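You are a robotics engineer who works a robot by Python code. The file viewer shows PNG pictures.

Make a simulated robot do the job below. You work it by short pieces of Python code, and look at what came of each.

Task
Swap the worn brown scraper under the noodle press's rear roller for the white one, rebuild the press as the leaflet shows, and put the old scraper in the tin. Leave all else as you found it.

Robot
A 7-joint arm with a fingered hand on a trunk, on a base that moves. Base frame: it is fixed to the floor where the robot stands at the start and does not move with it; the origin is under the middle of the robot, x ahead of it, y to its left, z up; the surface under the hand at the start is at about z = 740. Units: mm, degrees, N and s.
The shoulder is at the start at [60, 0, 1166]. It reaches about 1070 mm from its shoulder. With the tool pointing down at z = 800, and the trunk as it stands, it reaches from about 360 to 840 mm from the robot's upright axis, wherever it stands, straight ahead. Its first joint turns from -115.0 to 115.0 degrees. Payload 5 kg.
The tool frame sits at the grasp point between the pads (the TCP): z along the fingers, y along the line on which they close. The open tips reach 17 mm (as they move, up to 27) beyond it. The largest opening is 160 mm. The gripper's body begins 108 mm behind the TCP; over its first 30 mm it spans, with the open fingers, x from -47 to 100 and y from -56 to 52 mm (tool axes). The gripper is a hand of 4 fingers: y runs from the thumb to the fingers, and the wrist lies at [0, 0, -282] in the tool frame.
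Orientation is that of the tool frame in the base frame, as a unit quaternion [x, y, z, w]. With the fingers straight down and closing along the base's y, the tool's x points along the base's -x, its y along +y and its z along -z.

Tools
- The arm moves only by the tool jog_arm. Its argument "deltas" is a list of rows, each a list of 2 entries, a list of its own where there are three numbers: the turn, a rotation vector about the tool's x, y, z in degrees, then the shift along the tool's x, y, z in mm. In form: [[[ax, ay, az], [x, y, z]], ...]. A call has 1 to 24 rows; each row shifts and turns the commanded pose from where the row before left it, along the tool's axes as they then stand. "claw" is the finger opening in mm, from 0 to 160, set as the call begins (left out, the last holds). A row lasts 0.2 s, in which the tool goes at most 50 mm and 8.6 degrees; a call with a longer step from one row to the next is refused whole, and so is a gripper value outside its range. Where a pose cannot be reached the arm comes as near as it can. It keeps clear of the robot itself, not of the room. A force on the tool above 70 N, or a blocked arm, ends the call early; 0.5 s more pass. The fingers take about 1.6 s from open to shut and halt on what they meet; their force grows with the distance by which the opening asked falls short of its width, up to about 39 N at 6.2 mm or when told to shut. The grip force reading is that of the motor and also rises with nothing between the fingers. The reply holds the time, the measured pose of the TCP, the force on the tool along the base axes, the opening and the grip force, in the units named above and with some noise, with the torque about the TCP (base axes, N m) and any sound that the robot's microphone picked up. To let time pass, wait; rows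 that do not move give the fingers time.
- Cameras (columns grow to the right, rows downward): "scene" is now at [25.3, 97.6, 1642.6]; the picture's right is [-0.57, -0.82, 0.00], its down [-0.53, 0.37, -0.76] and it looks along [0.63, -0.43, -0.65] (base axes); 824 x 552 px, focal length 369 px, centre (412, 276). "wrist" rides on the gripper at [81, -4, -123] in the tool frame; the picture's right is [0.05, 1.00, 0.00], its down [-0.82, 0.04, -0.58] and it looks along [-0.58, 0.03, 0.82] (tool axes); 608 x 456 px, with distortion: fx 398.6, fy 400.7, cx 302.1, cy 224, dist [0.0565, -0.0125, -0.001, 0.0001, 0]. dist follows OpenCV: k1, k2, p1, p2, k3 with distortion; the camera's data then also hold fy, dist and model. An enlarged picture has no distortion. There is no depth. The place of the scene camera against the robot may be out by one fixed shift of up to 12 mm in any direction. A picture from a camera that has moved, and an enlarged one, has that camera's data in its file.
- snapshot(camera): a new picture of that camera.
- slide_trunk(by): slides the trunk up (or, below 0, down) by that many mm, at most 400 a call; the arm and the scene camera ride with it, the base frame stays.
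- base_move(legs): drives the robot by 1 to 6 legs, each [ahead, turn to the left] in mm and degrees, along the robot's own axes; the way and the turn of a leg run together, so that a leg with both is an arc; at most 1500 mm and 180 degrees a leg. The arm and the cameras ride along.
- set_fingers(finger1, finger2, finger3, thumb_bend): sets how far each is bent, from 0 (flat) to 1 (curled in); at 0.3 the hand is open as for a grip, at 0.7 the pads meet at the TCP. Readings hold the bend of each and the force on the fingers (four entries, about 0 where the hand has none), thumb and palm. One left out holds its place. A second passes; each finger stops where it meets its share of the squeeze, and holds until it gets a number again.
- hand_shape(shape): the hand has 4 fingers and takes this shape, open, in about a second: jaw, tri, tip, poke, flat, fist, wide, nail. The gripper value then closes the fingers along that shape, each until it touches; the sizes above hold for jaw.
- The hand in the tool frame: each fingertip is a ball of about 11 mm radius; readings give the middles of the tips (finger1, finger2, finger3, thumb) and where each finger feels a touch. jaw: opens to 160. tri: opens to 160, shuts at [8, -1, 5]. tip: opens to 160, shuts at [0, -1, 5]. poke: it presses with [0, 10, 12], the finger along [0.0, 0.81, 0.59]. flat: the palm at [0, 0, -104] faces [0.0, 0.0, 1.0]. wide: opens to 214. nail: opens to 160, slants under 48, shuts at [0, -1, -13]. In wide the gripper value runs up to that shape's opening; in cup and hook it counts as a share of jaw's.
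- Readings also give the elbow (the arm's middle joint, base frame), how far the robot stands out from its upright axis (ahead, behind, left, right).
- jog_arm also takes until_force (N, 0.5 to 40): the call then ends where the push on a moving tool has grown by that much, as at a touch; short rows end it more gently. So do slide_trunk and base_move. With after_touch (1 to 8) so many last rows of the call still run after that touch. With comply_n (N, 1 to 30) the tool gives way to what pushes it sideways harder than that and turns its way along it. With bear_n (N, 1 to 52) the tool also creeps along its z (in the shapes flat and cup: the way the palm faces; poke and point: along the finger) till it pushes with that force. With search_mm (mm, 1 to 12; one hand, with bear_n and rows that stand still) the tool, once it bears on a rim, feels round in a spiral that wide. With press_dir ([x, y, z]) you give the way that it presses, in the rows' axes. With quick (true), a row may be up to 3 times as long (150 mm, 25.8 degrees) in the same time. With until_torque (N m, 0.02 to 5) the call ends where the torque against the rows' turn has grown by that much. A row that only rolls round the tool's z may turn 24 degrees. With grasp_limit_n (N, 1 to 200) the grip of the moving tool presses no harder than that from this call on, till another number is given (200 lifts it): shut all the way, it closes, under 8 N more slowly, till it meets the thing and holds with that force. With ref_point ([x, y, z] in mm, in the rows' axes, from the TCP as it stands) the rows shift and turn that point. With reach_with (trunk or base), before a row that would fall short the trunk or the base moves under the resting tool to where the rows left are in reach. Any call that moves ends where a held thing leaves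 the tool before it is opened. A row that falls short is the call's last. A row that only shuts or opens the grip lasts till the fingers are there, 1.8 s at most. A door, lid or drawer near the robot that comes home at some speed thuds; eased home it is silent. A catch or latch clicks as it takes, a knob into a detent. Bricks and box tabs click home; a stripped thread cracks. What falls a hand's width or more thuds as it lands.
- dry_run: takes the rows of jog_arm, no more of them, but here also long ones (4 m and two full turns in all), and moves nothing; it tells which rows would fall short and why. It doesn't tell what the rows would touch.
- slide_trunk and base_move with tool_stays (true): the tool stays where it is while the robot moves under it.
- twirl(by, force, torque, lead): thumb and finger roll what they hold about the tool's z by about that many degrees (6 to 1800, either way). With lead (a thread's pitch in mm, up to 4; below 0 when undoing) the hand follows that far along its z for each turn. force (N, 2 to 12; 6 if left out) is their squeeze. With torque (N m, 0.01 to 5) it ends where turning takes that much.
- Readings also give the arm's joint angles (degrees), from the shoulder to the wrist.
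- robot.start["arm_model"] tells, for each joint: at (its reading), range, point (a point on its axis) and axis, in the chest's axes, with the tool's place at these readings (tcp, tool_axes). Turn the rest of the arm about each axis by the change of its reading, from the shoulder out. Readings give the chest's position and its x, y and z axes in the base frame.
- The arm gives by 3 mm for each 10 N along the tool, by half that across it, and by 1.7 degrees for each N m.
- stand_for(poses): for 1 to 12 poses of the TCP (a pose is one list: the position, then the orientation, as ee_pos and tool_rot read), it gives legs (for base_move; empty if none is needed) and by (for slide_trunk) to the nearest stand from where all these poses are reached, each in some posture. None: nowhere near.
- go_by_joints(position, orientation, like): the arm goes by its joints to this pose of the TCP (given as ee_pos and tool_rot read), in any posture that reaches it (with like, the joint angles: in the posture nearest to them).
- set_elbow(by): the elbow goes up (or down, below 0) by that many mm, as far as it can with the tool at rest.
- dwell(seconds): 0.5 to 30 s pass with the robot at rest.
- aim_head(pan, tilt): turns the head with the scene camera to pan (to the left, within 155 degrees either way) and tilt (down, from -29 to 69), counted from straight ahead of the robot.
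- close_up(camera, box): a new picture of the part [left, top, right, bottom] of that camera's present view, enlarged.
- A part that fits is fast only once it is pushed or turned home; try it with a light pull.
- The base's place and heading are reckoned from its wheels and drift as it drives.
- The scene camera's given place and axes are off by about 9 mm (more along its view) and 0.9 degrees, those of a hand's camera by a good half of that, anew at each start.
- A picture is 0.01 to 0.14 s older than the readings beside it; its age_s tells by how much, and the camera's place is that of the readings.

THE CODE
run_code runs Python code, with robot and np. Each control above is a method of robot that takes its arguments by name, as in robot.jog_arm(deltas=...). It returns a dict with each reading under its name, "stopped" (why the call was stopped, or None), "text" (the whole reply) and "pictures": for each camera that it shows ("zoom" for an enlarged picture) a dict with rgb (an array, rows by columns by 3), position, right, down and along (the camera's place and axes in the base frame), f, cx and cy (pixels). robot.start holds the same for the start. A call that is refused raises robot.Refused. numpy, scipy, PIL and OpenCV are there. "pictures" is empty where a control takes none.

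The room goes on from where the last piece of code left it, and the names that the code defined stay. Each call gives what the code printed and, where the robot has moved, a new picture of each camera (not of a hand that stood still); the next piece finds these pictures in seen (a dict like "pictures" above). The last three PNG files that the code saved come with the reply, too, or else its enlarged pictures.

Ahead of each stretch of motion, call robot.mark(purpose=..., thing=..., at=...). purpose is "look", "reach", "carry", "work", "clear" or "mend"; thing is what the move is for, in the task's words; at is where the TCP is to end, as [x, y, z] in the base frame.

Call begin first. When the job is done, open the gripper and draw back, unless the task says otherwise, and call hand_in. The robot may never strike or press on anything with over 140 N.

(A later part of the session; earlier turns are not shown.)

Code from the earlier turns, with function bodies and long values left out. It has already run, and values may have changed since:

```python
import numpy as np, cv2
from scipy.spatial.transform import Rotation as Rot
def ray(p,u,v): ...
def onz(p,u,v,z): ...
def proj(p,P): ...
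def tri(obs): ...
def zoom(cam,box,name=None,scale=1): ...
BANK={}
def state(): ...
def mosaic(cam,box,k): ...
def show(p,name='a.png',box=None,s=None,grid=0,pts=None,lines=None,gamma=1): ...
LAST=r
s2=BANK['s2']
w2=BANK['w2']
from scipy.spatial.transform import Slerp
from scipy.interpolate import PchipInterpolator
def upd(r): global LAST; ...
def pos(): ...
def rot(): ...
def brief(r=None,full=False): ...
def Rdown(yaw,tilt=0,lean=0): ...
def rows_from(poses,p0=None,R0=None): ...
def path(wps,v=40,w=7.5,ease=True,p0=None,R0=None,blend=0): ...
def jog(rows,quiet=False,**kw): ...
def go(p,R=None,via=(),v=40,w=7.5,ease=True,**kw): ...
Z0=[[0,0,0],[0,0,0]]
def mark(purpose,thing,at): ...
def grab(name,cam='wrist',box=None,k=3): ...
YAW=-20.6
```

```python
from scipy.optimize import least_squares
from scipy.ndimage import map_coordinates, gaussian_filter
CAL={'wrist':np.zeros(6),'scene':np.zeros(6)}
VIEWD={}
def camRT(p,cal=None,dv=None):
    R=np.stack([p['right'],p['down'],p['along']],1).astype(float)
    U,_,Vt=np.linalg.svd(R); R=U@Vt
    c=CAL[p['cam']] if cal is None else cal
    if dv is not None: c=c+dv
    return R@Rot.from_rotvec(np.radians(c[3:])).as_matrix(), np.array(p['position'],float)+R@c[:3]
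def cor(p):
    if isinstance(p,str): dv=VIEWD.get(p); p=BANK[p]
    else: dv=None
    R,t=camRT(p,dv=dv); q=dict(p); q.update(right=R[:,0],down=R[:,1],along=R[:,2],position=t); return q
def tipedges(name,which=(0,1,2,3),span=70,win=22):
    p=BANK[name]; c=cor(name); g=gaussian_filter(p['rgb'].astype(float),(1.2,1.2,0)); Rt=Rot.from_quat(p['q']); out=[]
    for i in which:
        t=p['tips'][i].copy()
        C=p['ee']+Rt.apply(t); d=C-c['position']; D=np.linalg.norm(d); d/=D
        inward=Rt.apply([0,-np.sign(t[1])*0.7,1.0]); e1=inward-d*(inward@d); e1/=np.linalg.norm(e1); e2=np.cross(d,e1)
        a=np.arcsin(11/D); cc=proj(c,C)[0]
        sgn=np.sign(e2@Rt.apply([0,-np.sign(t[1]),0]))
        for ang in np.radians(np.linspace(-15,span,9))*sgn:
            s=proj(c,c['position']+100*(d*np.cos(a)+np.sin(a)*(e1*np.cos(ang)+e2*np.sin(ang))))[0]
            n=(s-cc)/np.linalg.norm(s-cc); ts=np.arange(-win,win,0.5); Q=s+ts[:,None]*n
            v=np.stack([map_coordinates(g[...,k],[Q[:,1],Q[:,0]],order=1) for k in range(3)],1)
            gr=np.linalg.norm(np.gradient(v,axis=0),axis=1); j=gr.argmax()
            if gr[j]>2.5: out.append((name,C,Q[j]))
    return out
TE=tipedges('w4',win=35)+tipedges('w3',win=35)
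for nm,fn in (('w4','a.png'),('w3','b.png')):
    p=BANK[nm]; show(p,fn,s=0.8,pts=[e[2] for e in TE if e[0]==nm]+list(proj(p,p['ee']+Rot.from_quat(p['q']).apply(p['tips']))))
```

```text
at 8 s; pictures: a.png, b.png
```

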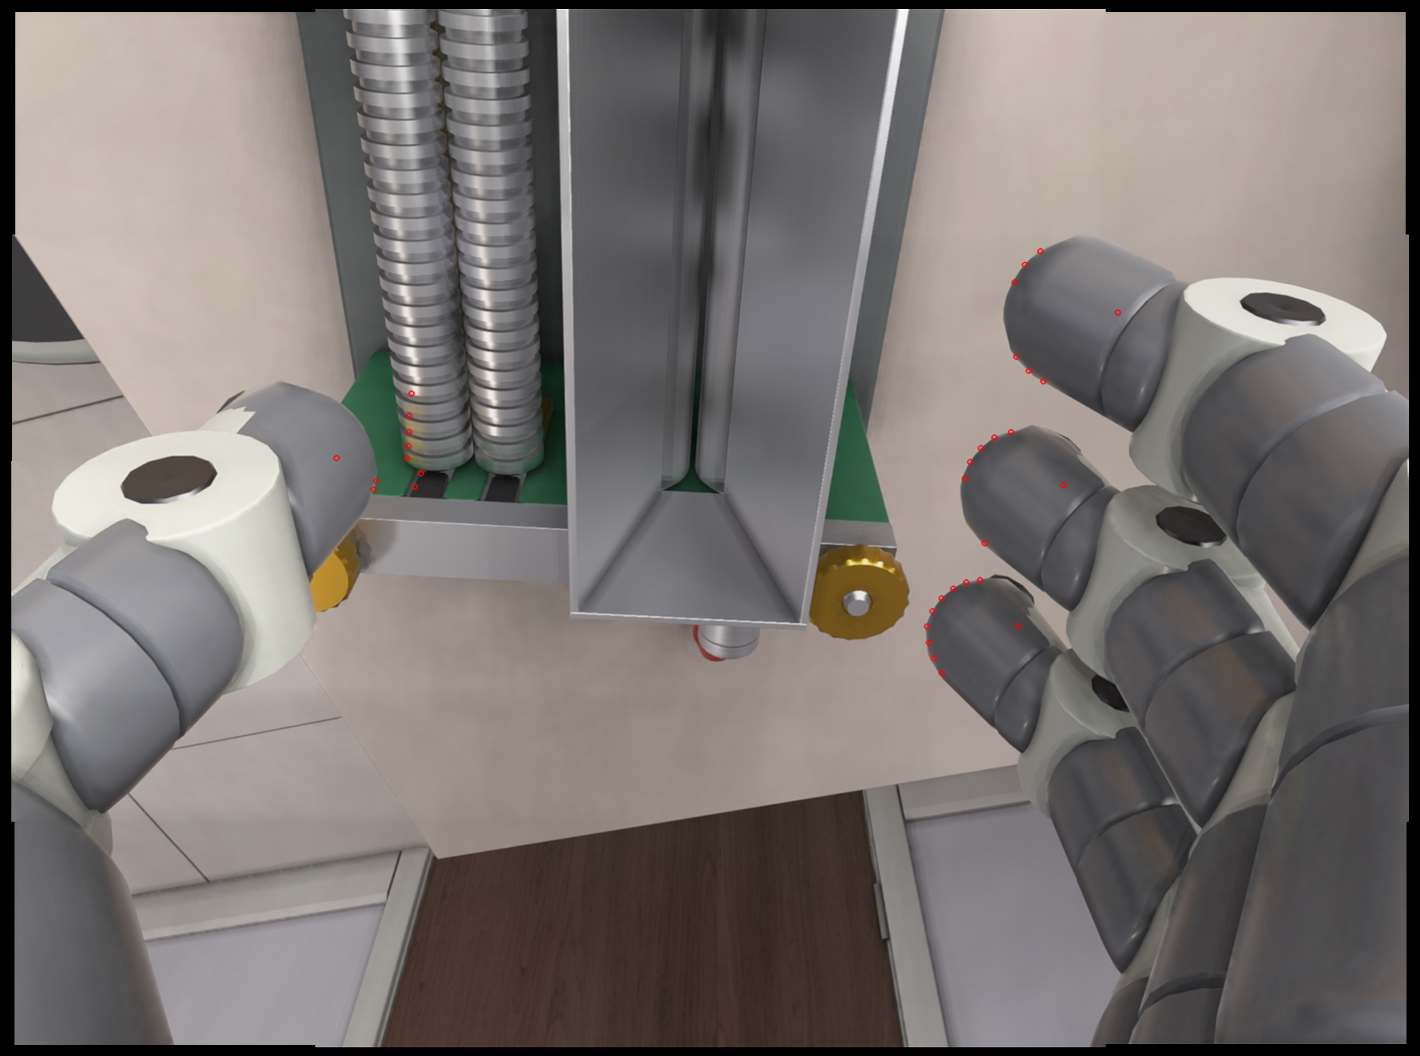

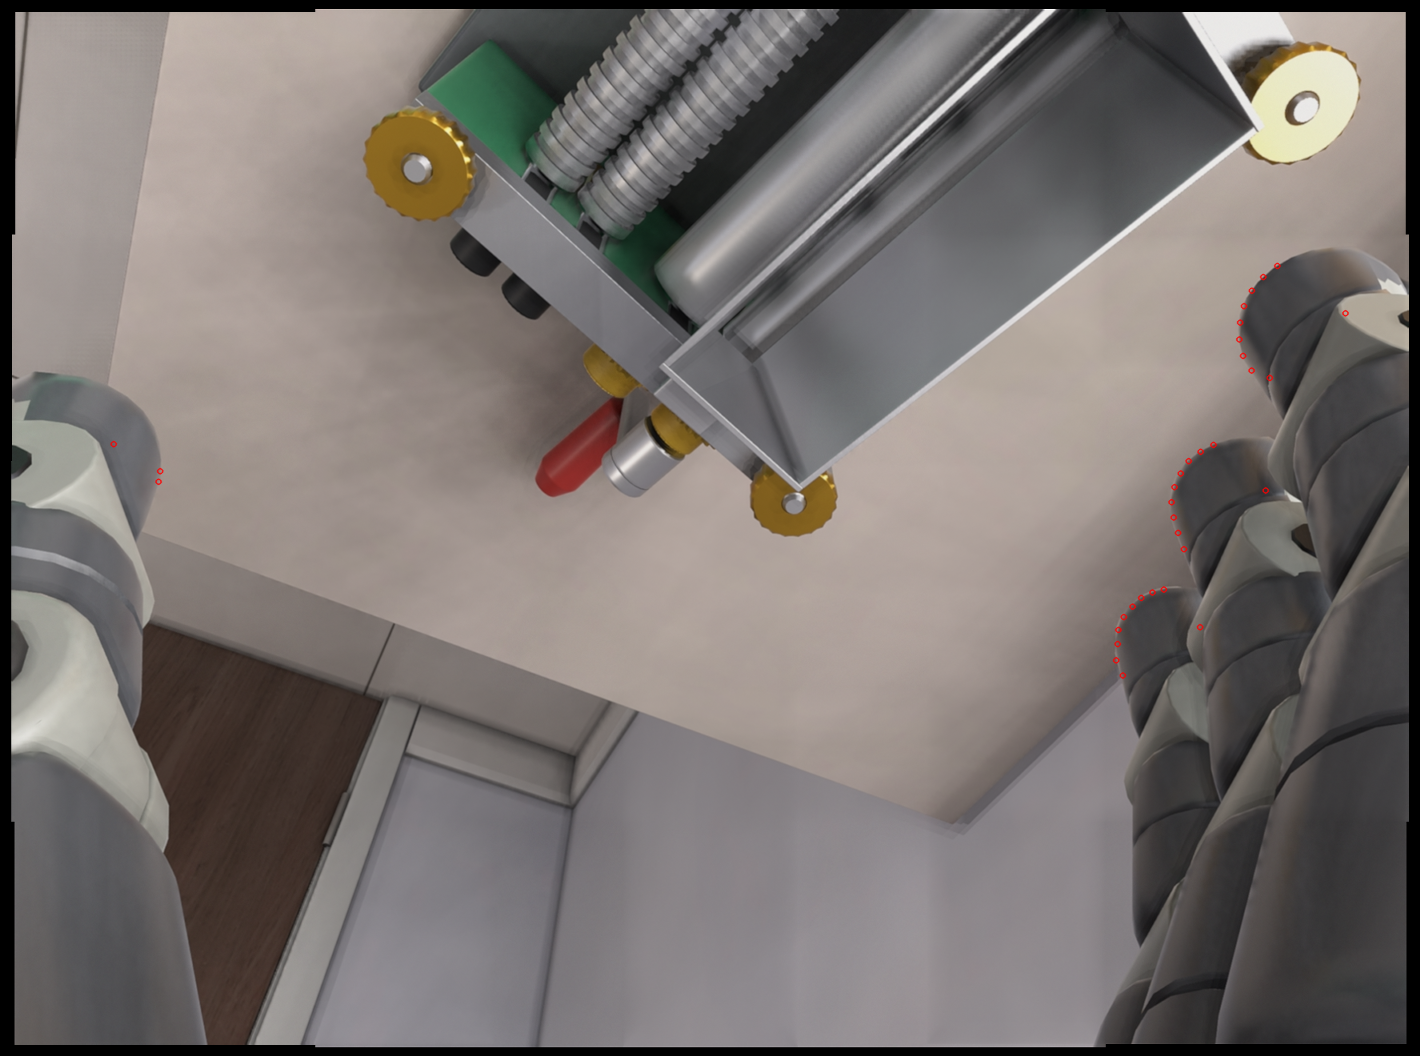

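```python
PAR=dict(x0=709.,y0=-224.,yaw=-20.8,su=79.,sv=91.,zs=880.,hu0=0.,hu1=59.,hv=74.,hv0=0.,zh=910.,bu=100.,bv=115.,zb=752.,zt=740.)
PRIOR={'zt':(740,3)}
def PW(u,v,z,P=None):
    P=P or PAR; a=np.radians(P['yaw'])
    return np.array([P['x0']+u*np.cos(a)-v*np.sin(a),P['y0']+u*np.sin(a)+v*np.cos(a),z])
def WP(X,P=None):
    P=P or PAR; a=np.radians(P['yaw']); d=np.array(X,float)-[P['x0'],P['y0'],0]
    return np.array([d[0]*np.cos(a)+d[1]*np.sin(a),-d[0]*np.sin(a)+d[1]*np.cos(a),d[2]])
PTS={}
for n,a,b in (('FL',-1,1),('FR',-1,-1),('RL',1,1),('RR',1,-1)):
    PTS['s'+n]=lambda P,a=a,b=b:PW(a*P['su'],b*P['sv'],P['zs'],P)
    PTS['h'+n]=lambda P,a=a,b=b:PW(P['hu0'] if a<0 else P['hu1'],P['hv0']+b*P['hv'],P['zh'],P)
    PTS['b'+n]=lambda P,a=a,b=b:PW(a*P['bu'],b*P['bv'],P['zb'],P)
    PTS['t'+n]=lambda P,a=a,b=b:PW(a*P['bu'],b*P['bv'],P['zt'],P)
def free(n,X):
    for k,x in zip('xyz',X): PAR[n+k]=float(x)
    PTS[n]=lambda P,n=n:np.array([P[n+'x'],P[n+'y'],P[n+'z']])
PAR.update(tcx=1010.,tcy=-585.,tnx=465.,tny=-560.)
PTS['tc']=lambda P:np.array([P['tcx'],P['tcy'],P['zt']]); PTS['tn']=lambda P:np.array([P['tnx'],P['tny'],P['zt']])
OBS=[]
def obs(view,s,sig=1.5,off=(0,0),**k):
    for n,(u,v) in k.items(): OBS.append((view,n,u/s+off[0],v/s+off[1],sig/s))
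obs('w2',1,sFR=(525,133),sRR=(525,836),hFR=(635,600),hRR=(624,841))
obs('w3',.8,sFR=(416,169),sRR=(794,505),sRL=(1306,108),hFR=(661,367),hRR=(800,490),hRL=(1262,129))
obs('w4',.8,sRR=(857,605),hFR=(571,616),hRR=(807,627))
obs('w3',.8,sig=4,tc=(958,835)); obs('w4',.8,sig=3,tc=(1119,752)) if 0 else None
obs('s3',1.5,sFL=(234,661),sFR=(947,687),sRL=(240,182),sRR=(873,204),hRL=(303,171),hRR=(840,189),hFR=(865,360),hFL=(303,341))
obs('s3',1.5,sig=4,bFL=(129,959),bFR=(957,990),bRL=(149,374),tFL=(131,978),tFR=(953,1008))
obs('w4',.8,sig=3,tn=(438,858)); obs('s2full',1,sig=1,tn=(627,398))
TE=[e for e in TE if not(e[0]=='w4' and e[2][0]<700)]
def solve(verbose=True,sv=(0.35,0.08),tsig=1.5):
    names=list(PAR); views=sorted({o[0] for o in OBS}|{e[0] for e in TE})
    x0=np.r_[[PAR[n] for n in names],CAL['wrist'],CAL['scene'],np.concatenate([VIEWD.get(v,np.zeros(6)) for v in views])]
    N=len(names)
    def unpack(x): return dict(zip(names,x[:N])),{'wrist':x[N:N+6],'scene':x[N+6:N+12]},{v:x[N+12+6*i:N+18+6*i] for i,v in enumerate(views)}
    def res(x,detail=False):
        P,C,D=unpack(x); RT={v:camRT(BANK[v],C[BANK[v]['cam']],D[v]) for v in views}; r=[]; det=[]
        for v,n,u,w,sg in OBS:
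            R,t=RT[v]; c=R.T@(PTS[n](P)-t); p=BANK[v]
            e=np.array([p['f']*c[0]/c[2]+p['cx']-u,p['f']*c[1]/c[2]+p['cy']-w]); r+=list(e/sg); det.append((v,n,(e*c[2]/p['f']).round(2)))
        te=[]
        for v,Cc,q in TE:
            R,t=RT[v]; p=BANK[v]; d=R@np.array([(q[0]-p['cx'])/p['f'],(q[1]-p['cy'])/p['f'],1]); d/=np.linalg.norm(d)
            te.append(np.linalg.norm(np.cross(Cc-t,d))-11)
        r+=list(np.array(te)/tsig)
        r+=list(C['wrist']/[4,4,4,.5,.5,.5])+list(C['scene']/[9,9,9,.8,.8,.8])
        for v in views: r+=list(D[v]/np.repeat(sv,3))
        for n,(m,s) in PRIOR.items(): r.append((P[n]-m)/s)
        r+=list((x[:N]-x0[:N])/200)
        return (det,te) if detail else np.array(r)
    s=least_squares(res,x0,loss='soft_l1',f_scale=2)
    P,C,D=unpack(s.x); PAR.update({k:float(v) for k,v in P.items()}); CAL.update(C); VIEWD.update(D)
    sd=np.sqrt(np.diag(np.linalg.inv(s.jac.T@s.jac)))
    print('cost',round(s.cost,1),'CAL',CAL,'sd',sd[N:N+6])
    print({n:(round(PAR[n],1),round(float(sd[i]),1)) for i,n in enumerate(names)})
    det,te=res(s.x,True)
    if verbose:
        print([d for d in det if np.abs(d[2]).max()>0.4]); print('tip rms',np.mean(te),np.std(te))
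solve()
TE=tipedges('w4',win=12)+tipedges('w3',win=12)
solve()
show(BANK['w4'],'a.png',s=0.8,pts=[e[2] for e in TE if e[0]=='w4']+list(proj(cor('w4'),BANK['w4']['ee']+Rot.from_quat(BANK['w4']['q']).apply(BANK['w4']['tips']))))
```

```text
cost 12.4 CAL {'wrist': array([ 5.11, -1.02,  1.75,  0.23, -0.17, -0.36]), 'scene': array([-2.96,  0.85,  8.49,  0.51,  0.42,  0.06])} sd [1.02 0.87 1.1  0.2  0.23 0.29]
{'x0': (710.9, 0.8), 'y0': (-222.3, 0.6), 'yaw': (-20.8, 0.3), 'su': (78.2, 0.3), 'sv': (90.5, 0.4), 'zs': (879.3, 1.1), 'hu0': (1.5, 0.3), 'hu1': (59.5, 0.4), 'hv': (73.9, 0.3), 'hv0': (-0.1, 0.2), 'zh': (908.5, 1.0), 'bu': (99.0, 0.9), 'bv': (115.1, 0.8), 'zb': (753.9, 2.3), 'zt': (741.3, 2.2), 'tcx': (1025.1, 4.6), 'tcy': (-604.6, 4.9), 'tnx': (468.0, 2.7), 'tny': (-573.8, 3.4)}
[('w3', 'hFR', array([-0.3 , -0.44])), ('s3', 'bFR', array([ 0.58, -0.1 ])), ('s3', 'bRL', array([0.37, 0.58])), ('s3', 'tFL', array([-0.56,  0.18])), ('s3', 'tFR', array([-0.74,  0.5 ])), ('w4', 'tn', array([-0.29,  0.91])), ('s2full', 'tn', array([-1.03, -0.16]))]
tip rms -0.04166629889190382 0.4805240707738251
cost 12.6 CAL {'wrist': array([ 5.23, -1.49,  1.57,  0.18, -0.18, -0.24]), 'scene': array([-4.1 ,  1.03,  8.31,  0.54,  0.48,  0.13])} sd [0.84 0.76 0.63 0.2  0.22 0.22]
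{'x0': (711.1, 0.5), 'y0': (-222.0, 0.6), 'yaw': (-20.9, 0.2), 'su': (78.3, 0.3), 'sv': (90.5, 0.4), 'zs': (879.2, 1.1), 'hu0': (1.5, 0.3), 'hu1': (59.5, 0.4), 'hv': (73.9, 0.3), 'hv0': (-0.2, 0.2), 'zh': (908.3, 0.9), 'bu': (99.1, 0.8), 'bv': (115.1, 0.7), 'zb': (753.8, 2.3), 'zt': (741.2, 2.2), 'tcx': (1025.4, 4.5), 'tcy': (-605.6, 4.8), 'tnx': (467.6, 2.6), 'tny': (-573.4, 3.2)}
[('w3', 'hFR', array([-0.31, -0.41])), ('s3', 'bFR', array([ 0.6 , -0.09])), ('s3', 'bRL', array([0.41, 0.58])), ('s3', 'tFL', array([-0.55,  0.17])), ('s3', 'tFR', array([-0.7,  0.5])), ('w4', 'tn', array([-0.31,  0.85])), ('s2full', 'tn', array([-0.95, -0.24]))]
tip rms 0.025039482671515383 0.4329342746322135
at 8 s; pictures: a.png
```

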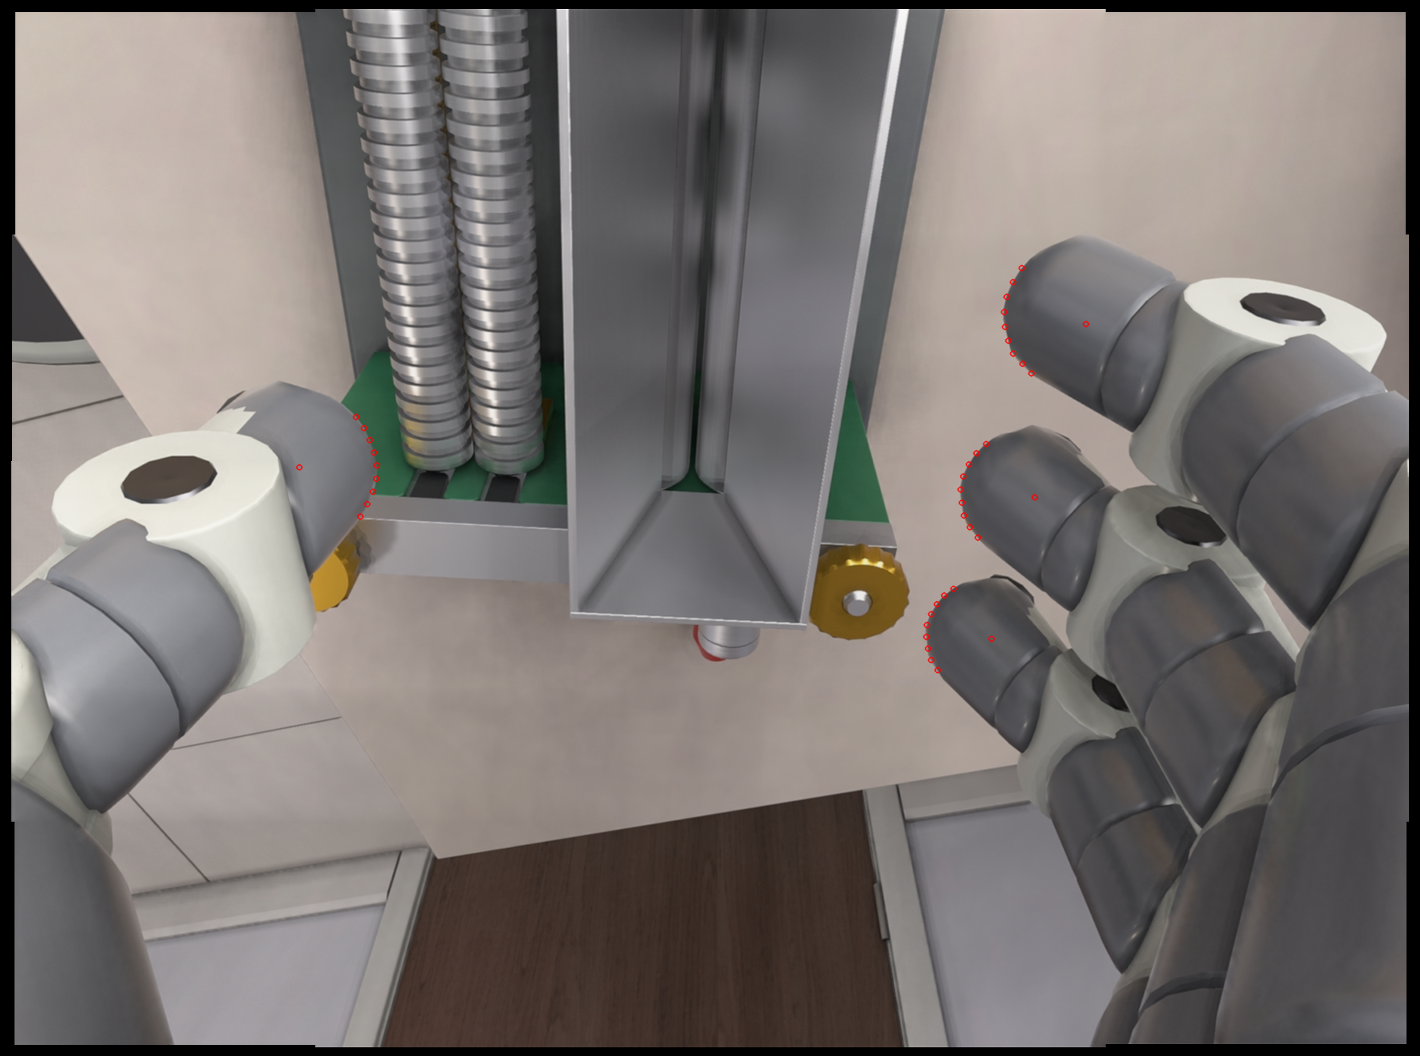

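```python
def hit(view,u,v,s=1,**pl):
    c=cor(view); o,d=ray(c,u/s,v/s); o2=WP(o); d2=WP(o+d)-o2
    (k,val),=pl.items(); i='abz'.index(k)
    return o2+d2*(val-o2[i])/d2[i]
def T3(*o): 
    X,e=tri([(cor(v),u/s,w/s) for v,s,u,w in o]); return WP(X).round(1),e
def TW(*o): 
    X,e=tri([(cor(v),u/s,w/s) for v,s,u,w in o]); return X.round(1),e
print('cap FR inner top corner',T3(('w2',1,566,40),('s3',1.5,897,757)), 'outer',T3(('w2',1,450,49),('w3',.8,416,98),('s3',1.5,979,760)))
print('tab front outer',T3(('w2',1,478,595),('s3',1.5,920,400)))
print('handle tip',T3(('w2',1,61,566),('w3',.8,547,484),('s3',1.5,1218,520)))
print('hub end',T3(('w2',1,262,643),('w3',.8,622,478),('s3',1.5,1063,402)))
print('gear F hub end',T3(('w2',1,366,510),('w3',.8,606,374),('s3',1.5,982,497)))
for zz in (864,866,868): print(zz,'cap edges',hit('w2',461,300,z=zz),hit('w2',564,300,z=zz),hit('w4',480,521,.8,z=zz),hit('w4',480,577,.8,z=zz))
print('inner face',[hit('w4',a,b,.8,b=-81.5) for a,b in [(480,521),(480,498),(407,496),(450,497),(480,499),(523,501),(886,522),(377,352)]])
print('nut',[hit('w2',a,b,z=876) for a,b in [(440,127),(608,118),(520,216)]],[hit('w4',a,b,.8,z=876) for a,b in [(857,640),(910,600)]])
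print('hopper bottom inner',[hit('w4',a,b,.8,b=-72.5) for a,b in [(662,490),(722,492)]], 'outer',hit('s3',295,405,1.5,b=73.9),hit('s3',822,425,1.5,b=-73.9))
print('tab',[hit('s3',a,b,1.5,b=99) for a,b in [(206,376),(206,381),(208,314)]])
print('shaft ends left',[hit('s3',a,b,1.5,b=101) for a,b in [(197,372),(195,468),(191,590)]])
# finger joints in tool frame
p=BANK['w4'];c=cor('w4');Rt=Rot.from_quat(p['q'])
def tool_hit(view,u,v,s,x):
    p=BANK[view];c=cor(view);Rt=Rot.from_quat(p['q']);o,d=ray(c,u/s,v/s);o=Rt.inv().apply(o-p['ee']);d=Rt.inv().apply(d);return o+d*(x-o[0])/d[0]
print('DIP',tool_hit('w4',1283,308,.8,42),tool_hit('w4',1191,526,.8,12),tool_hit('w4',1186,300,.8,42),tool_hit('w4',1385,330,.8,42),'thumb',tool_hit('w4',169,479,.8,13),tool_hit('w4',55,505,.8,13),tool_hit('w4',280,470,.8,13))
print('PIP thumb',tool_hit('s4',394,510,1,14),tool_hit('s4',386,558,1,13), 'w3 DIP',tool_hit('w3',1310,540,.8,12), tool_hit('w3',10,460,.8,13))
```

```text
cap FR inner top corner (array([-89.3, -80.1, 861.8]), [0.5, 0.5]) outer (array([-88.4, -96.4, 850.6]), [3.9, 11.1, 8.2])
tab front outer (array([ 19.9, -98.9, 865.4]), [0.2, 0.2])
handle tip (array([  47.5, -210.6,  769.9]), [0.7, 0.3, 0.8])
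hub end (array([  47.9, -151. ,  828.1]), [0.4, 0.7, 0.4])
gear F hub end (array([  13. , -121.8,  829.2]), [0.3, 0.3, 0.4])
864 cap edges [ -45.85 -100.92  864.  ] [-43.58 -80.53 864.  ] [-29.71 -79.21 864.  ] [-31.17 -99.68 864.  ]
866 cap edges [ -46.45 -101.13  866.  ] [-44.2  -80.89 866.  ] [-29.22 -77.76 866.  ] [-30.67 -98.05 866.  ]
868 cap edges [ -47.05 -101.35  868.  ] [-44.82 -81.25 868.  ] [-28.73 -76.31 868.  ] [-30.16 -96.42 868.  ]
inner face [array([-30.49, -81.5 , 860.83]), array([-32.76, -81.5 , 849.15]), array([-54.09, -81.5 , 850.16]), array([-41.58, -81.5 , 849.47]), array([-32.66, -81.5 , 849.67]), array([-19.93, -81.5 , 849.51]), array([ 89.25, -81.5 , 850.27]), array([-89.31, -81.5 , 756.17])]
nut [array([ -80.31, -105.13,  876.  ]), array([-78.46, -75.42, 876.  ]), array([-63.54, -90.99, 876.  ])] [array([  81.02, -106.45,  876.  ]), array([ 93.74, -90.27, 876.  ])]
hopper bottom inner [array([ 21.39, -72.5 , 853.08]), array([ 38.93, -72.5 , 852.41])] outer [ 14.69  73.9  860.45] [ 19.59 -73.9  852.51]
tab [array([ 13.8 ,  99.  , 874.02]), array([ 10.58,  99.  , 876.18]), array([ 25.44,  99.  , 886.8 ])]
shaft ends left [array([ 49.26, 101.  , 826.26]), array([  9.96, 101.  , 834.8 ]), array([-12.21, 101.  , 806.19])]
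DIP [ 42.    67.94 -16.69] [ 12.    67.33 -17.64] [ 42.    57.07 -15.78] [ 42.    76.9  -21.67] thumb [ 13.   -64.26 -19.14] [ 13.   -74.71 -25.8 ] [ 13.  -51.6 -15.9]
PIP thumb [ 14.   -65.8  -49.02] [ 13.   -62.43 -16.7 ] w3 DIP [ 12.    82.11 -19.78] [ 13.   -86.04 -17.45]
at 8 s; pictures: none, as the robot has not moved
```

```python
YAW=PAR['yaw']
HOP=PW(31.5,0,899)
mark('reach','hopper',HOP)
go(HOP,Rdown(YAW),v=25,claw=80)
r=jog([Z0],claw=0,grasp_limit_n=15); brief(r,True)
grab('w5'); show(BANK['w5'],'a.png',s=0.8)
```

```text
t 9.3 pos [740.8, -231.8, 898.6] yaw(y) -20.62 z [ 0.  0. -1.] F [0.3, -0.1, 0.5] T [-0.03, 0.02, 0.01] gap 79.0 grip 0.1 stopped None
    joints allow a turn about the tool's z of: [260.0, -190.0]
t 11.4 pos [739.9, -231.6, 897.2] yaw(y) -21.19 z [ 0. -0. -1.] F [0.7, 0.1, 0.4] T [0.01, -0.01, 0.01] gap 44.7 grip 15.2 stopped None
    mean force: [0.18, 0.01, -0.06]
    touch: [[30.7, 24.2, 3.1], [0.0, 24.3, 3.1], [-30.2, 23.9, 2.9], [0.2, -25.1, 1.6]]
    joints allow a turn about the tool's z of: [260.0, -190.0]
t 11.4 pos [739.9, -231.6, 897.2] yaw(y) -21.19 z [ 0. -0. -1.] F [0.7, 0.1, 0.4] T [0.01, -0.01, 0.01] gap 44.7 grip 15.2 stopped None
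    time: 11.4
    ee_pos: [739.9, -231.6, 897.2]
    tool_rot: [0.825, 0.565, 0.001, 0.001]
    contact_force: [0.7, 0.1, 0.4]
    mean force: [0.18, 0.01, -0.06]
    wrist_torque: [0.01, -0.01, 0.01]
    finger_gap: 44.7
    finger_force: 15.2
    shape: jaw
    bend: [0.59, 0.59, 0.59, 0.59]
    finger forces: [4.3, 4.3, 4.3, 0.0, 12.8, 0.0]
    fingertips: [[29.9, 32.1, 5.1], [-0.1, 32.5, 5.9], [-29.9, 31.8, 6.3], [-0.2, -35.0, 3.7]]
    touch: [[30.7, 24.2, 3.1], [0.0, 24.3, 3.1], [-30.2, 23.9, 2.9], [0.2, -25.1, 1.6]]
    joint angles: [-21.1, 38.5, -5.4, 99.5, -7.7, 49.0, -8.9]
    elbow: [458.0, -150.1, 1444.2]
    joints allow a turn about the tool's z of: [260.0, -190.0]
    trunk travel left (down, up): [-775.0, 215.0]
    robot x, y, heading: [139.0, -70.7, -30.5]
    stands out: [685.0, 302.0, 345.0, 345.0]
    chest position: [139.0, -71.6, 1166.9]
    chest axes: [[0.8636, -0.5042, -0.0002], [0.5042, 0.8636, -0.0002], [0.0002, 0.0001, 1.0]]
    head pan, tilt: [12.0, 47.9]
at 11 s; pictures: scene, wrist, a.png
```

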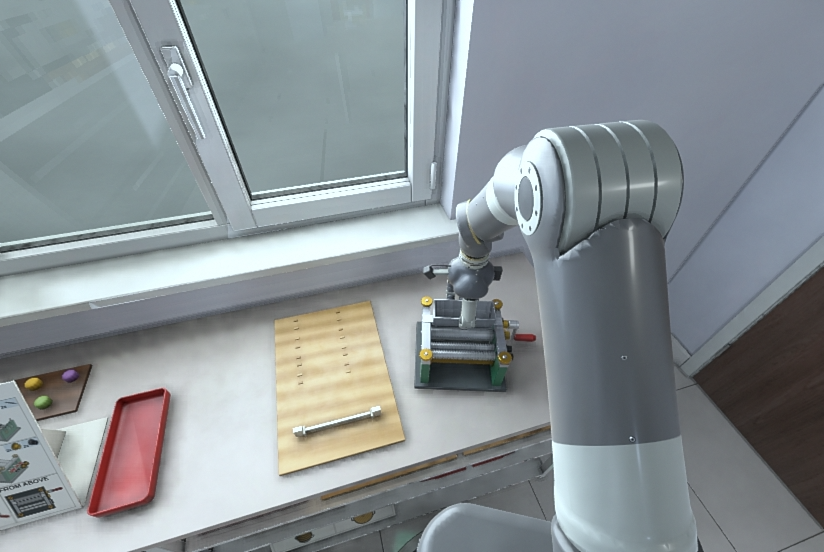

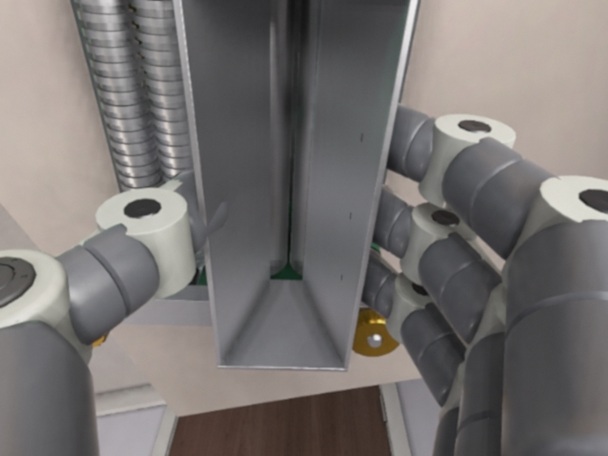

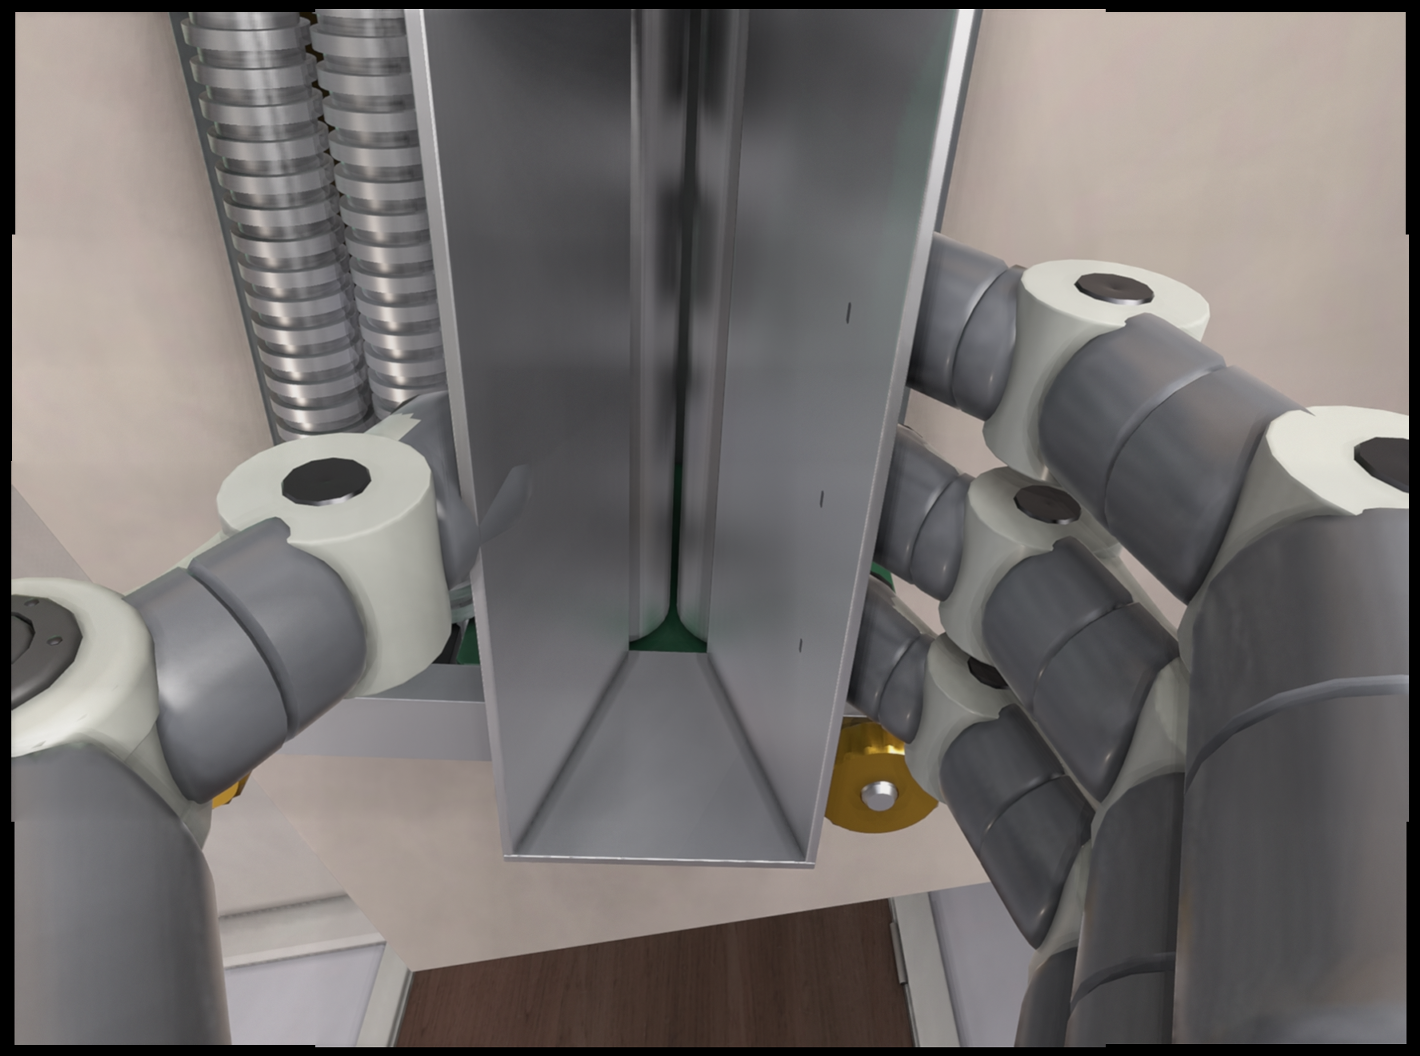

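```python
obs('w5',.8,sRR=(880,798),hFR=(504,861),hRR=(815,868))
solve()
HOPG=(pos(),rot()); print(WP(pos()))
mark('carry','hopper',[610,380,790])
go(pos()+[0,0,30],v=6,until_force=12)
grab('s6','scene',[400,260,560,380],6); show(BANK['s6'],'a.png',s=1.5)
```

```text
cost 15.4 CAL {'wrist': array([ 4.58, -1.41,  1.55,  0.18,  0.01, -0.15]), 'scene': array([-3.94,  1.53,  7.3 ,  0.6 ,  0.43,  0.13])} sd [0.69 0.71 0.62 0.19 0.2  0.2 ]
{'x0': (711.6, 0.5), 'y0': (-221.8, 0.5), 'yaw': (-20.9, 0.2), 'su': (78.5, 0.3), 'sv': (90.7, 0.3), 'zs': (878.9, 1.0), 'hu0': (1.2, 0.3), 'hu1': (59.3, 0.3), 'hv': (74.0, 0.3), 'hv0': (-0.2, 0.2), 'zh': (908.6, 0.8), 'bu': (99.2, 0.8), 'bv': (115.3, 0.7), 'zb': (753.5, 2.2), 'zt': (740.8, 2.1), 'tcx': (1027.3, 4.4), 'tcy': (-605.9, 4.7), 'tnx': (468.6, 2.6), 'tny': (-573.6, 3.2)}
[('w4', 'sRR', array([ 0.42, -0.3 ])), ('s3', 'bFR', array([ 0.64, -0.12])), ('s3', 'bRL', array([0.46, 0.65])), ('s3', 'tFL', array([-0.54,  0.21])), ('s3', 'tFR', array([-0.68,  0.54])), ('w4', 'tn', array([-0.49,  1.04])), ('s2full', 'tn', array([-1.12, -0.54]))]
tip rms 0.0197511080421269 0.43861937507372684
[ 29.92   0.91 897.2 ]
t 13.2 pos [741.8, -233.0, 927.1] yaw(y) -21.19 z [ 0. -0. -1.] F [-0.6, -0.3, -0.9] T [-0.02, -0.02, -0.01] gap 44.5 grip 15.3 stopped None
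    touch: [[30.2, 24.0, 3.2], [-0.3, 23.5, 2.8], [-30.3, 24.3, 3.1], [-0.2, -25.0, 1.3]]
    joints allow a turn about the tool's z of: [260.0, -190.0]
at 13 s; pictures: scene, wrist, a.png
```

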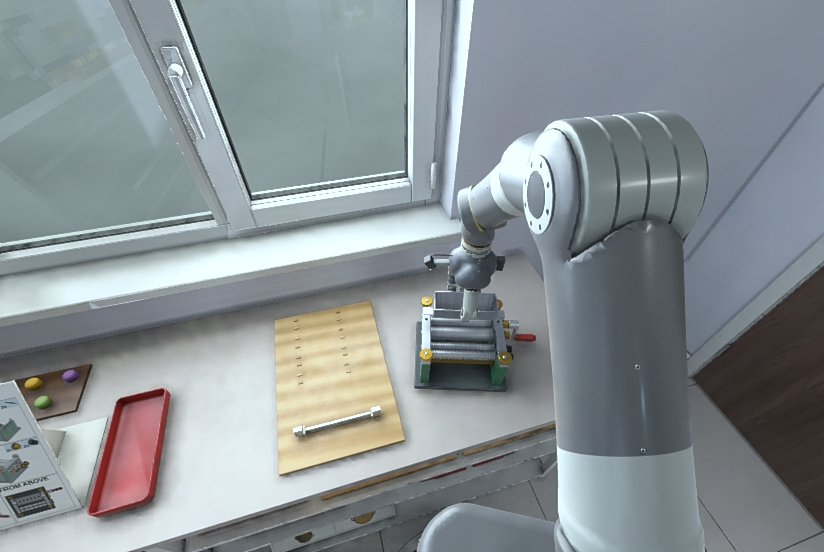

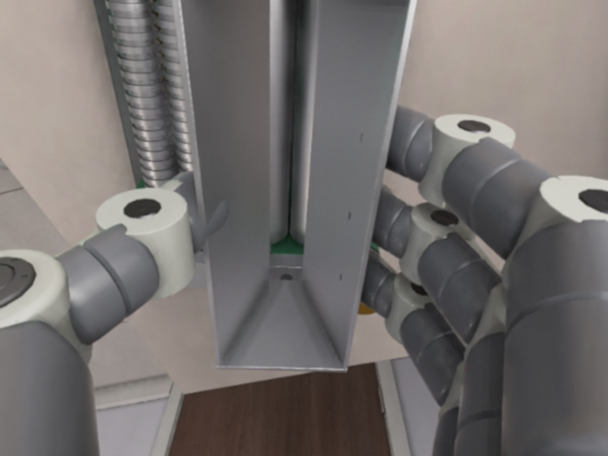

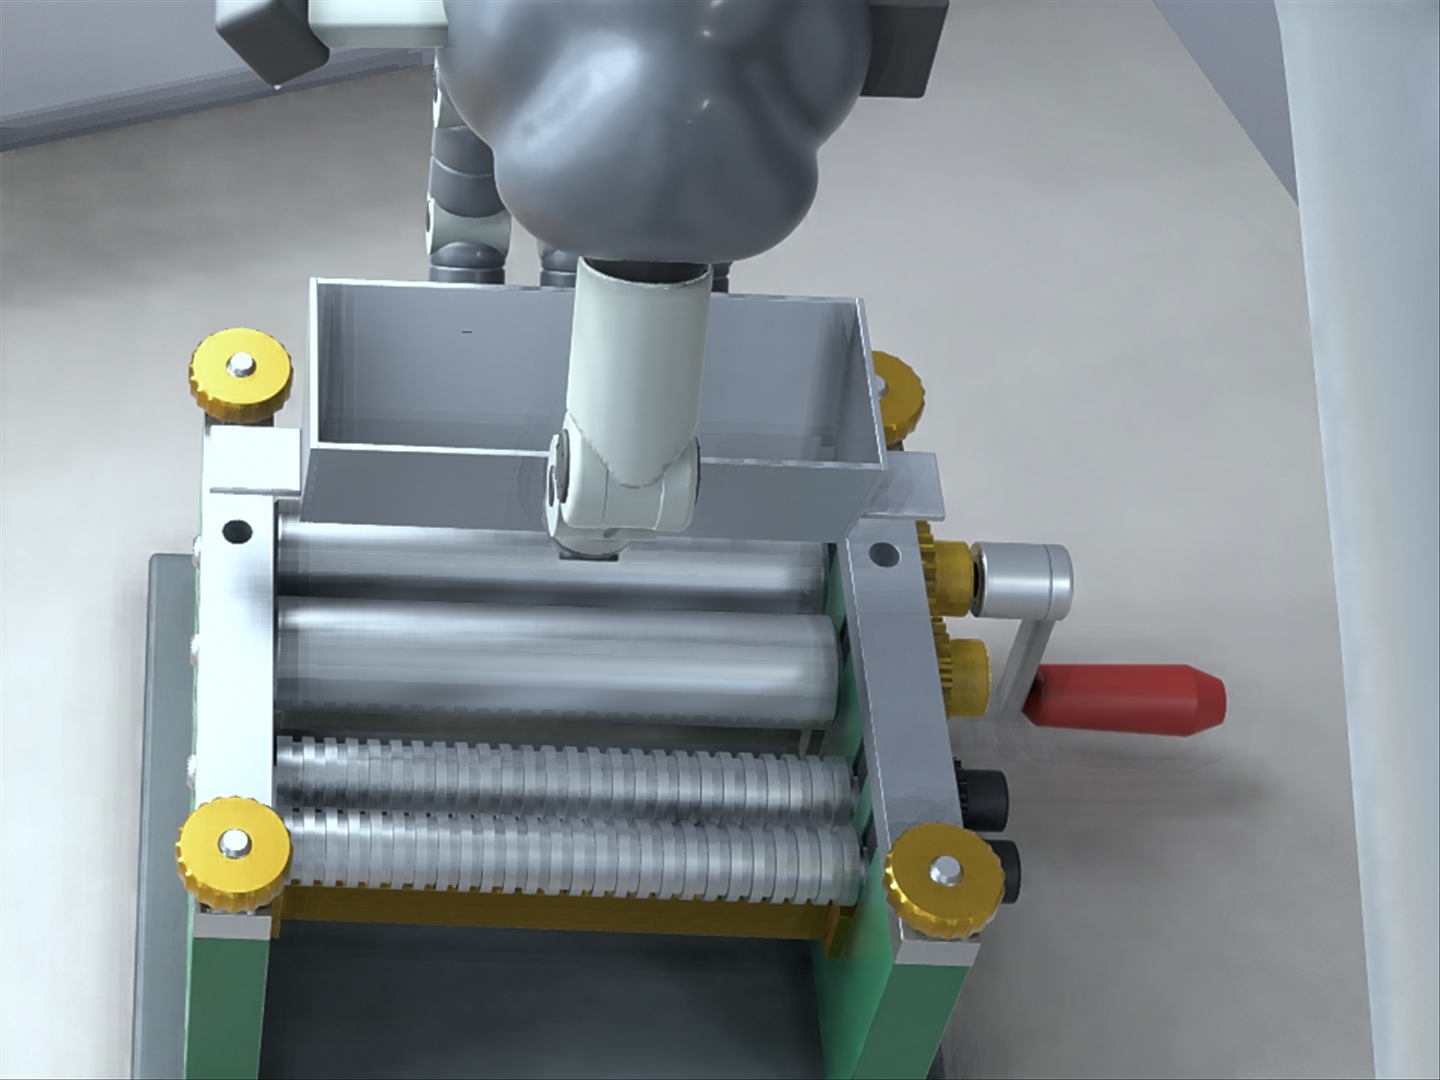

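```python
for n in ('s2','s3','s4','s6'): print(n,BANK[n]['position'],BANK[n]['along']*100)
print({k:v for k,v in VIEWD.items()})
print(hit('s6',237,531,1.5,z=862),hit('s6',884,554,1.5,z=862),hit('s6',222,531,1.5,z=862),hit('s6',252,531,1.5,z=862))
print('board',[onz(cor('s2b'),u,v,749) for u,v in [(111,1108),(870,897),(659,66),(85,183)]])
print('tin',[onz(cor('s2full'),u,v,765) for u,v in [(87,513),(153,499),(169,388),(117,399)]])
HP=np.array([615,385,794.])
go(HP,Rdown(0),via=[([735,-205,950],Rdown(YAW)),([680,50,945],Rdown(-14)),([622,350,860],Rdown(-2)),([615,385,812],Rdown(0))],v=45)
go(pos()+[0,0,-14],v=2.5,ease=False,until_force=2.5)
grab('w7'); show(BANK['w7'],'a.png',s=0.6)
```

```text
s2 [ 256.4   64.1 1629.4] [ 63.63 -21.1  -74.2 ]
s3 [ 257.    63.5 1629.4] [ 63.62 -20.99 -74.24]
s4 [ 257.2   64.  1629.3] [ 63.61 -21.   -74.24]
s6 [ 257.2   63.8 1629.3] [ 63.61 -20.99 -74.25]
{'s2full': array([-0.02, -0.01,  0.02,  0.01, -0.03,  0.  ]), 's3': array([ 0.02,  0.01, -0.01, -0.01,  0.03,  0.  ]), 'w2': array([ 0.07,  0.11,  0.  , -0.01,  0.01,  0.01]), 'w3': array([-0.39, -0.32,  0.07,  0.05, -0.09, -0.04]), 'w4': array([ 0.35,  0.02, -0.09,  0.  ,  0.07, -0.01]), 'w5': array([-0.02,  0.15,  0.03, -0.03,  0.  ,  0.03])}
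[ 31.29  91.16 862.  ] [ 30.92 -90.13 862.  ] [ 31.11  95.38 862.  ] [ 31.46  86.93 862.  ]
board [array([564.03, 263.4 , 749.  ]), array([546.59, -17.  , 749.  ]), array([966.52, -41.11, 749.  ]), array([984.19, 239.35, 749.  ])]
tin [array([609.1 , 625.37, 765.  ]), array([594.01, 504.88, 765.  ]), array([844.24, 498.62, 765.  ]), array([853.4 , 614.37, 765.  ])]
t 17.1 pos [611.8, 385.0, 796.7] yaw(y) 0.16 z [-0.  0. -1.] F [0.1, 0.4, -1.5] T [-0.01, -0.03, -0.02] gap 44.5 grip 15.4 stopped None
    touch: [[30.0, 24.1, 2.8], [-0.8, 24.2, 2.1], [-30.1, 24.4, 3.1], [0.1, -25.0, 1.3]]
    joints allow a turn about the tool's z of: [170.0, -230.0]
t 18.9 pos [612.4, 384.9, 784.7] yaw(y) 0.16 z [-0.  0. -1.] F [-0.5, 0.1, -0.7] T [-0.02, 0.0, 0.0] gap 44.5 grip 14.6 stopped stopped in row 6: the force on the tool changed by as much as was asked; the commanded pose now lies on the row's line, as far along as the tool got
    touch: [[30.0, 23.7, 2.4], [0.1, 23.8, 3.1], [-30.1, 23.4, 2.9], [-0.2, -24.7, 2.0]]
    joints allow a turn about the tool's z of: [170.0, -230.0]
    stopped in row 6: the force on the tool changed by as much as was asked; the commanded pose now lies on the row's line, as far along as the tool got
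at 19 s; pictures: scene, wrist, a.png
```

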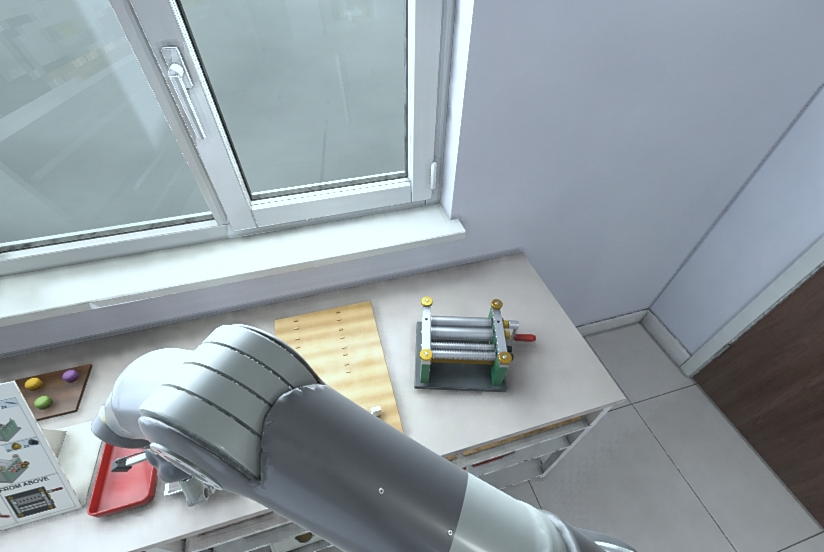

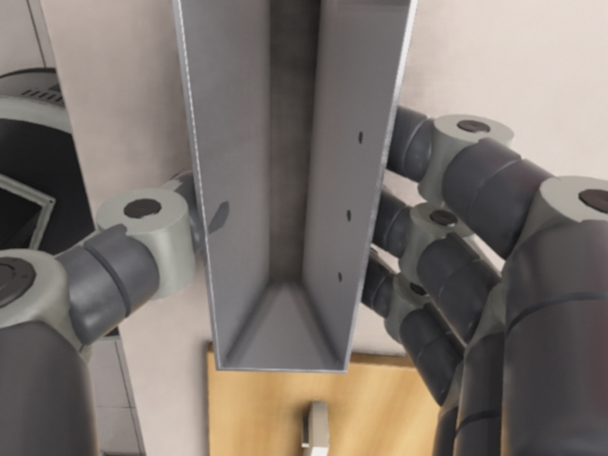

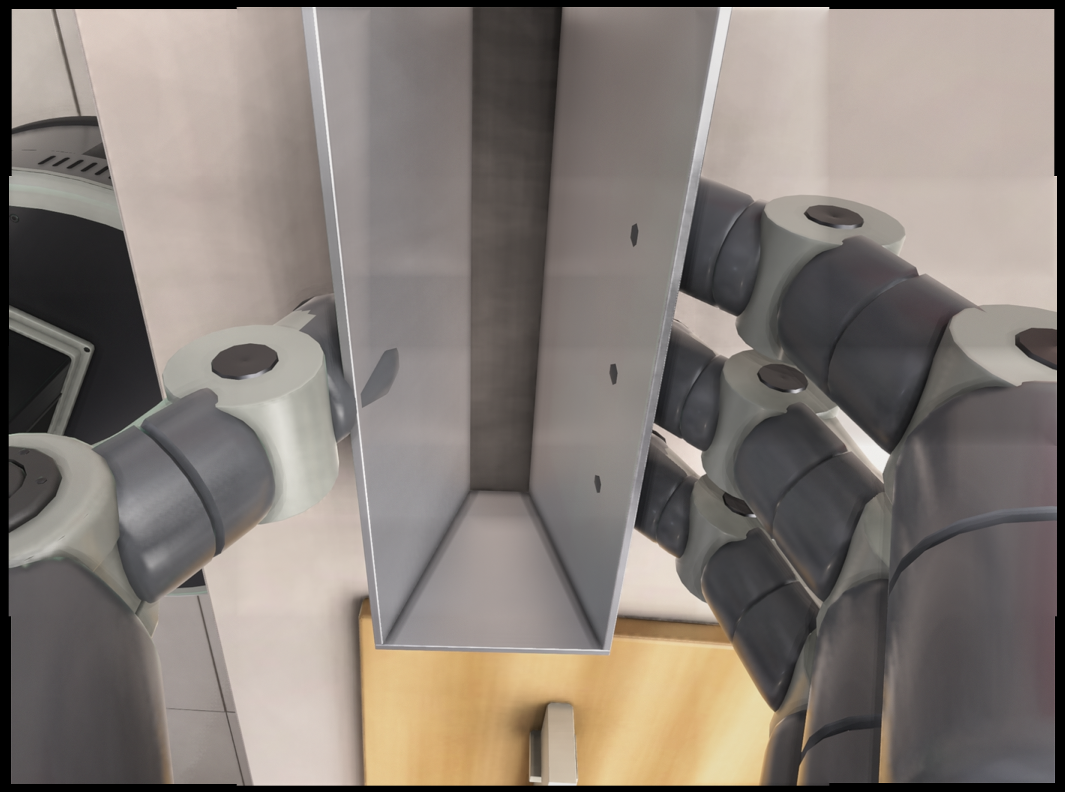

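```python
HOPP=(pos(),rot())
mark('clear','hopper',pos()+[0,0,60])
r=jog([Z0],claw=72)
grab('w8'); show(BANK['w8'],'a.png',s=0.8)
grab('s8','scene',[400,280,560,400],6); show(BANK['s8'],'b.png',s=1.5)
```

```text
t 20.4 pos [611.4, 385.1, 785.4] yaw(y) 0.16 z [-0.  0. -1.] F [0.7, 0.0, 1.3] T [0.01, 0.01, -0.02] gap 71.1 grip 0.1 stopped None
    mean force: [0.02, 0.16, -0.11]
    joints allow a turn about the tool's z of: [170.0, -230.0]
at 20 s; pictures: scene, wrist, a.png, b.png
```

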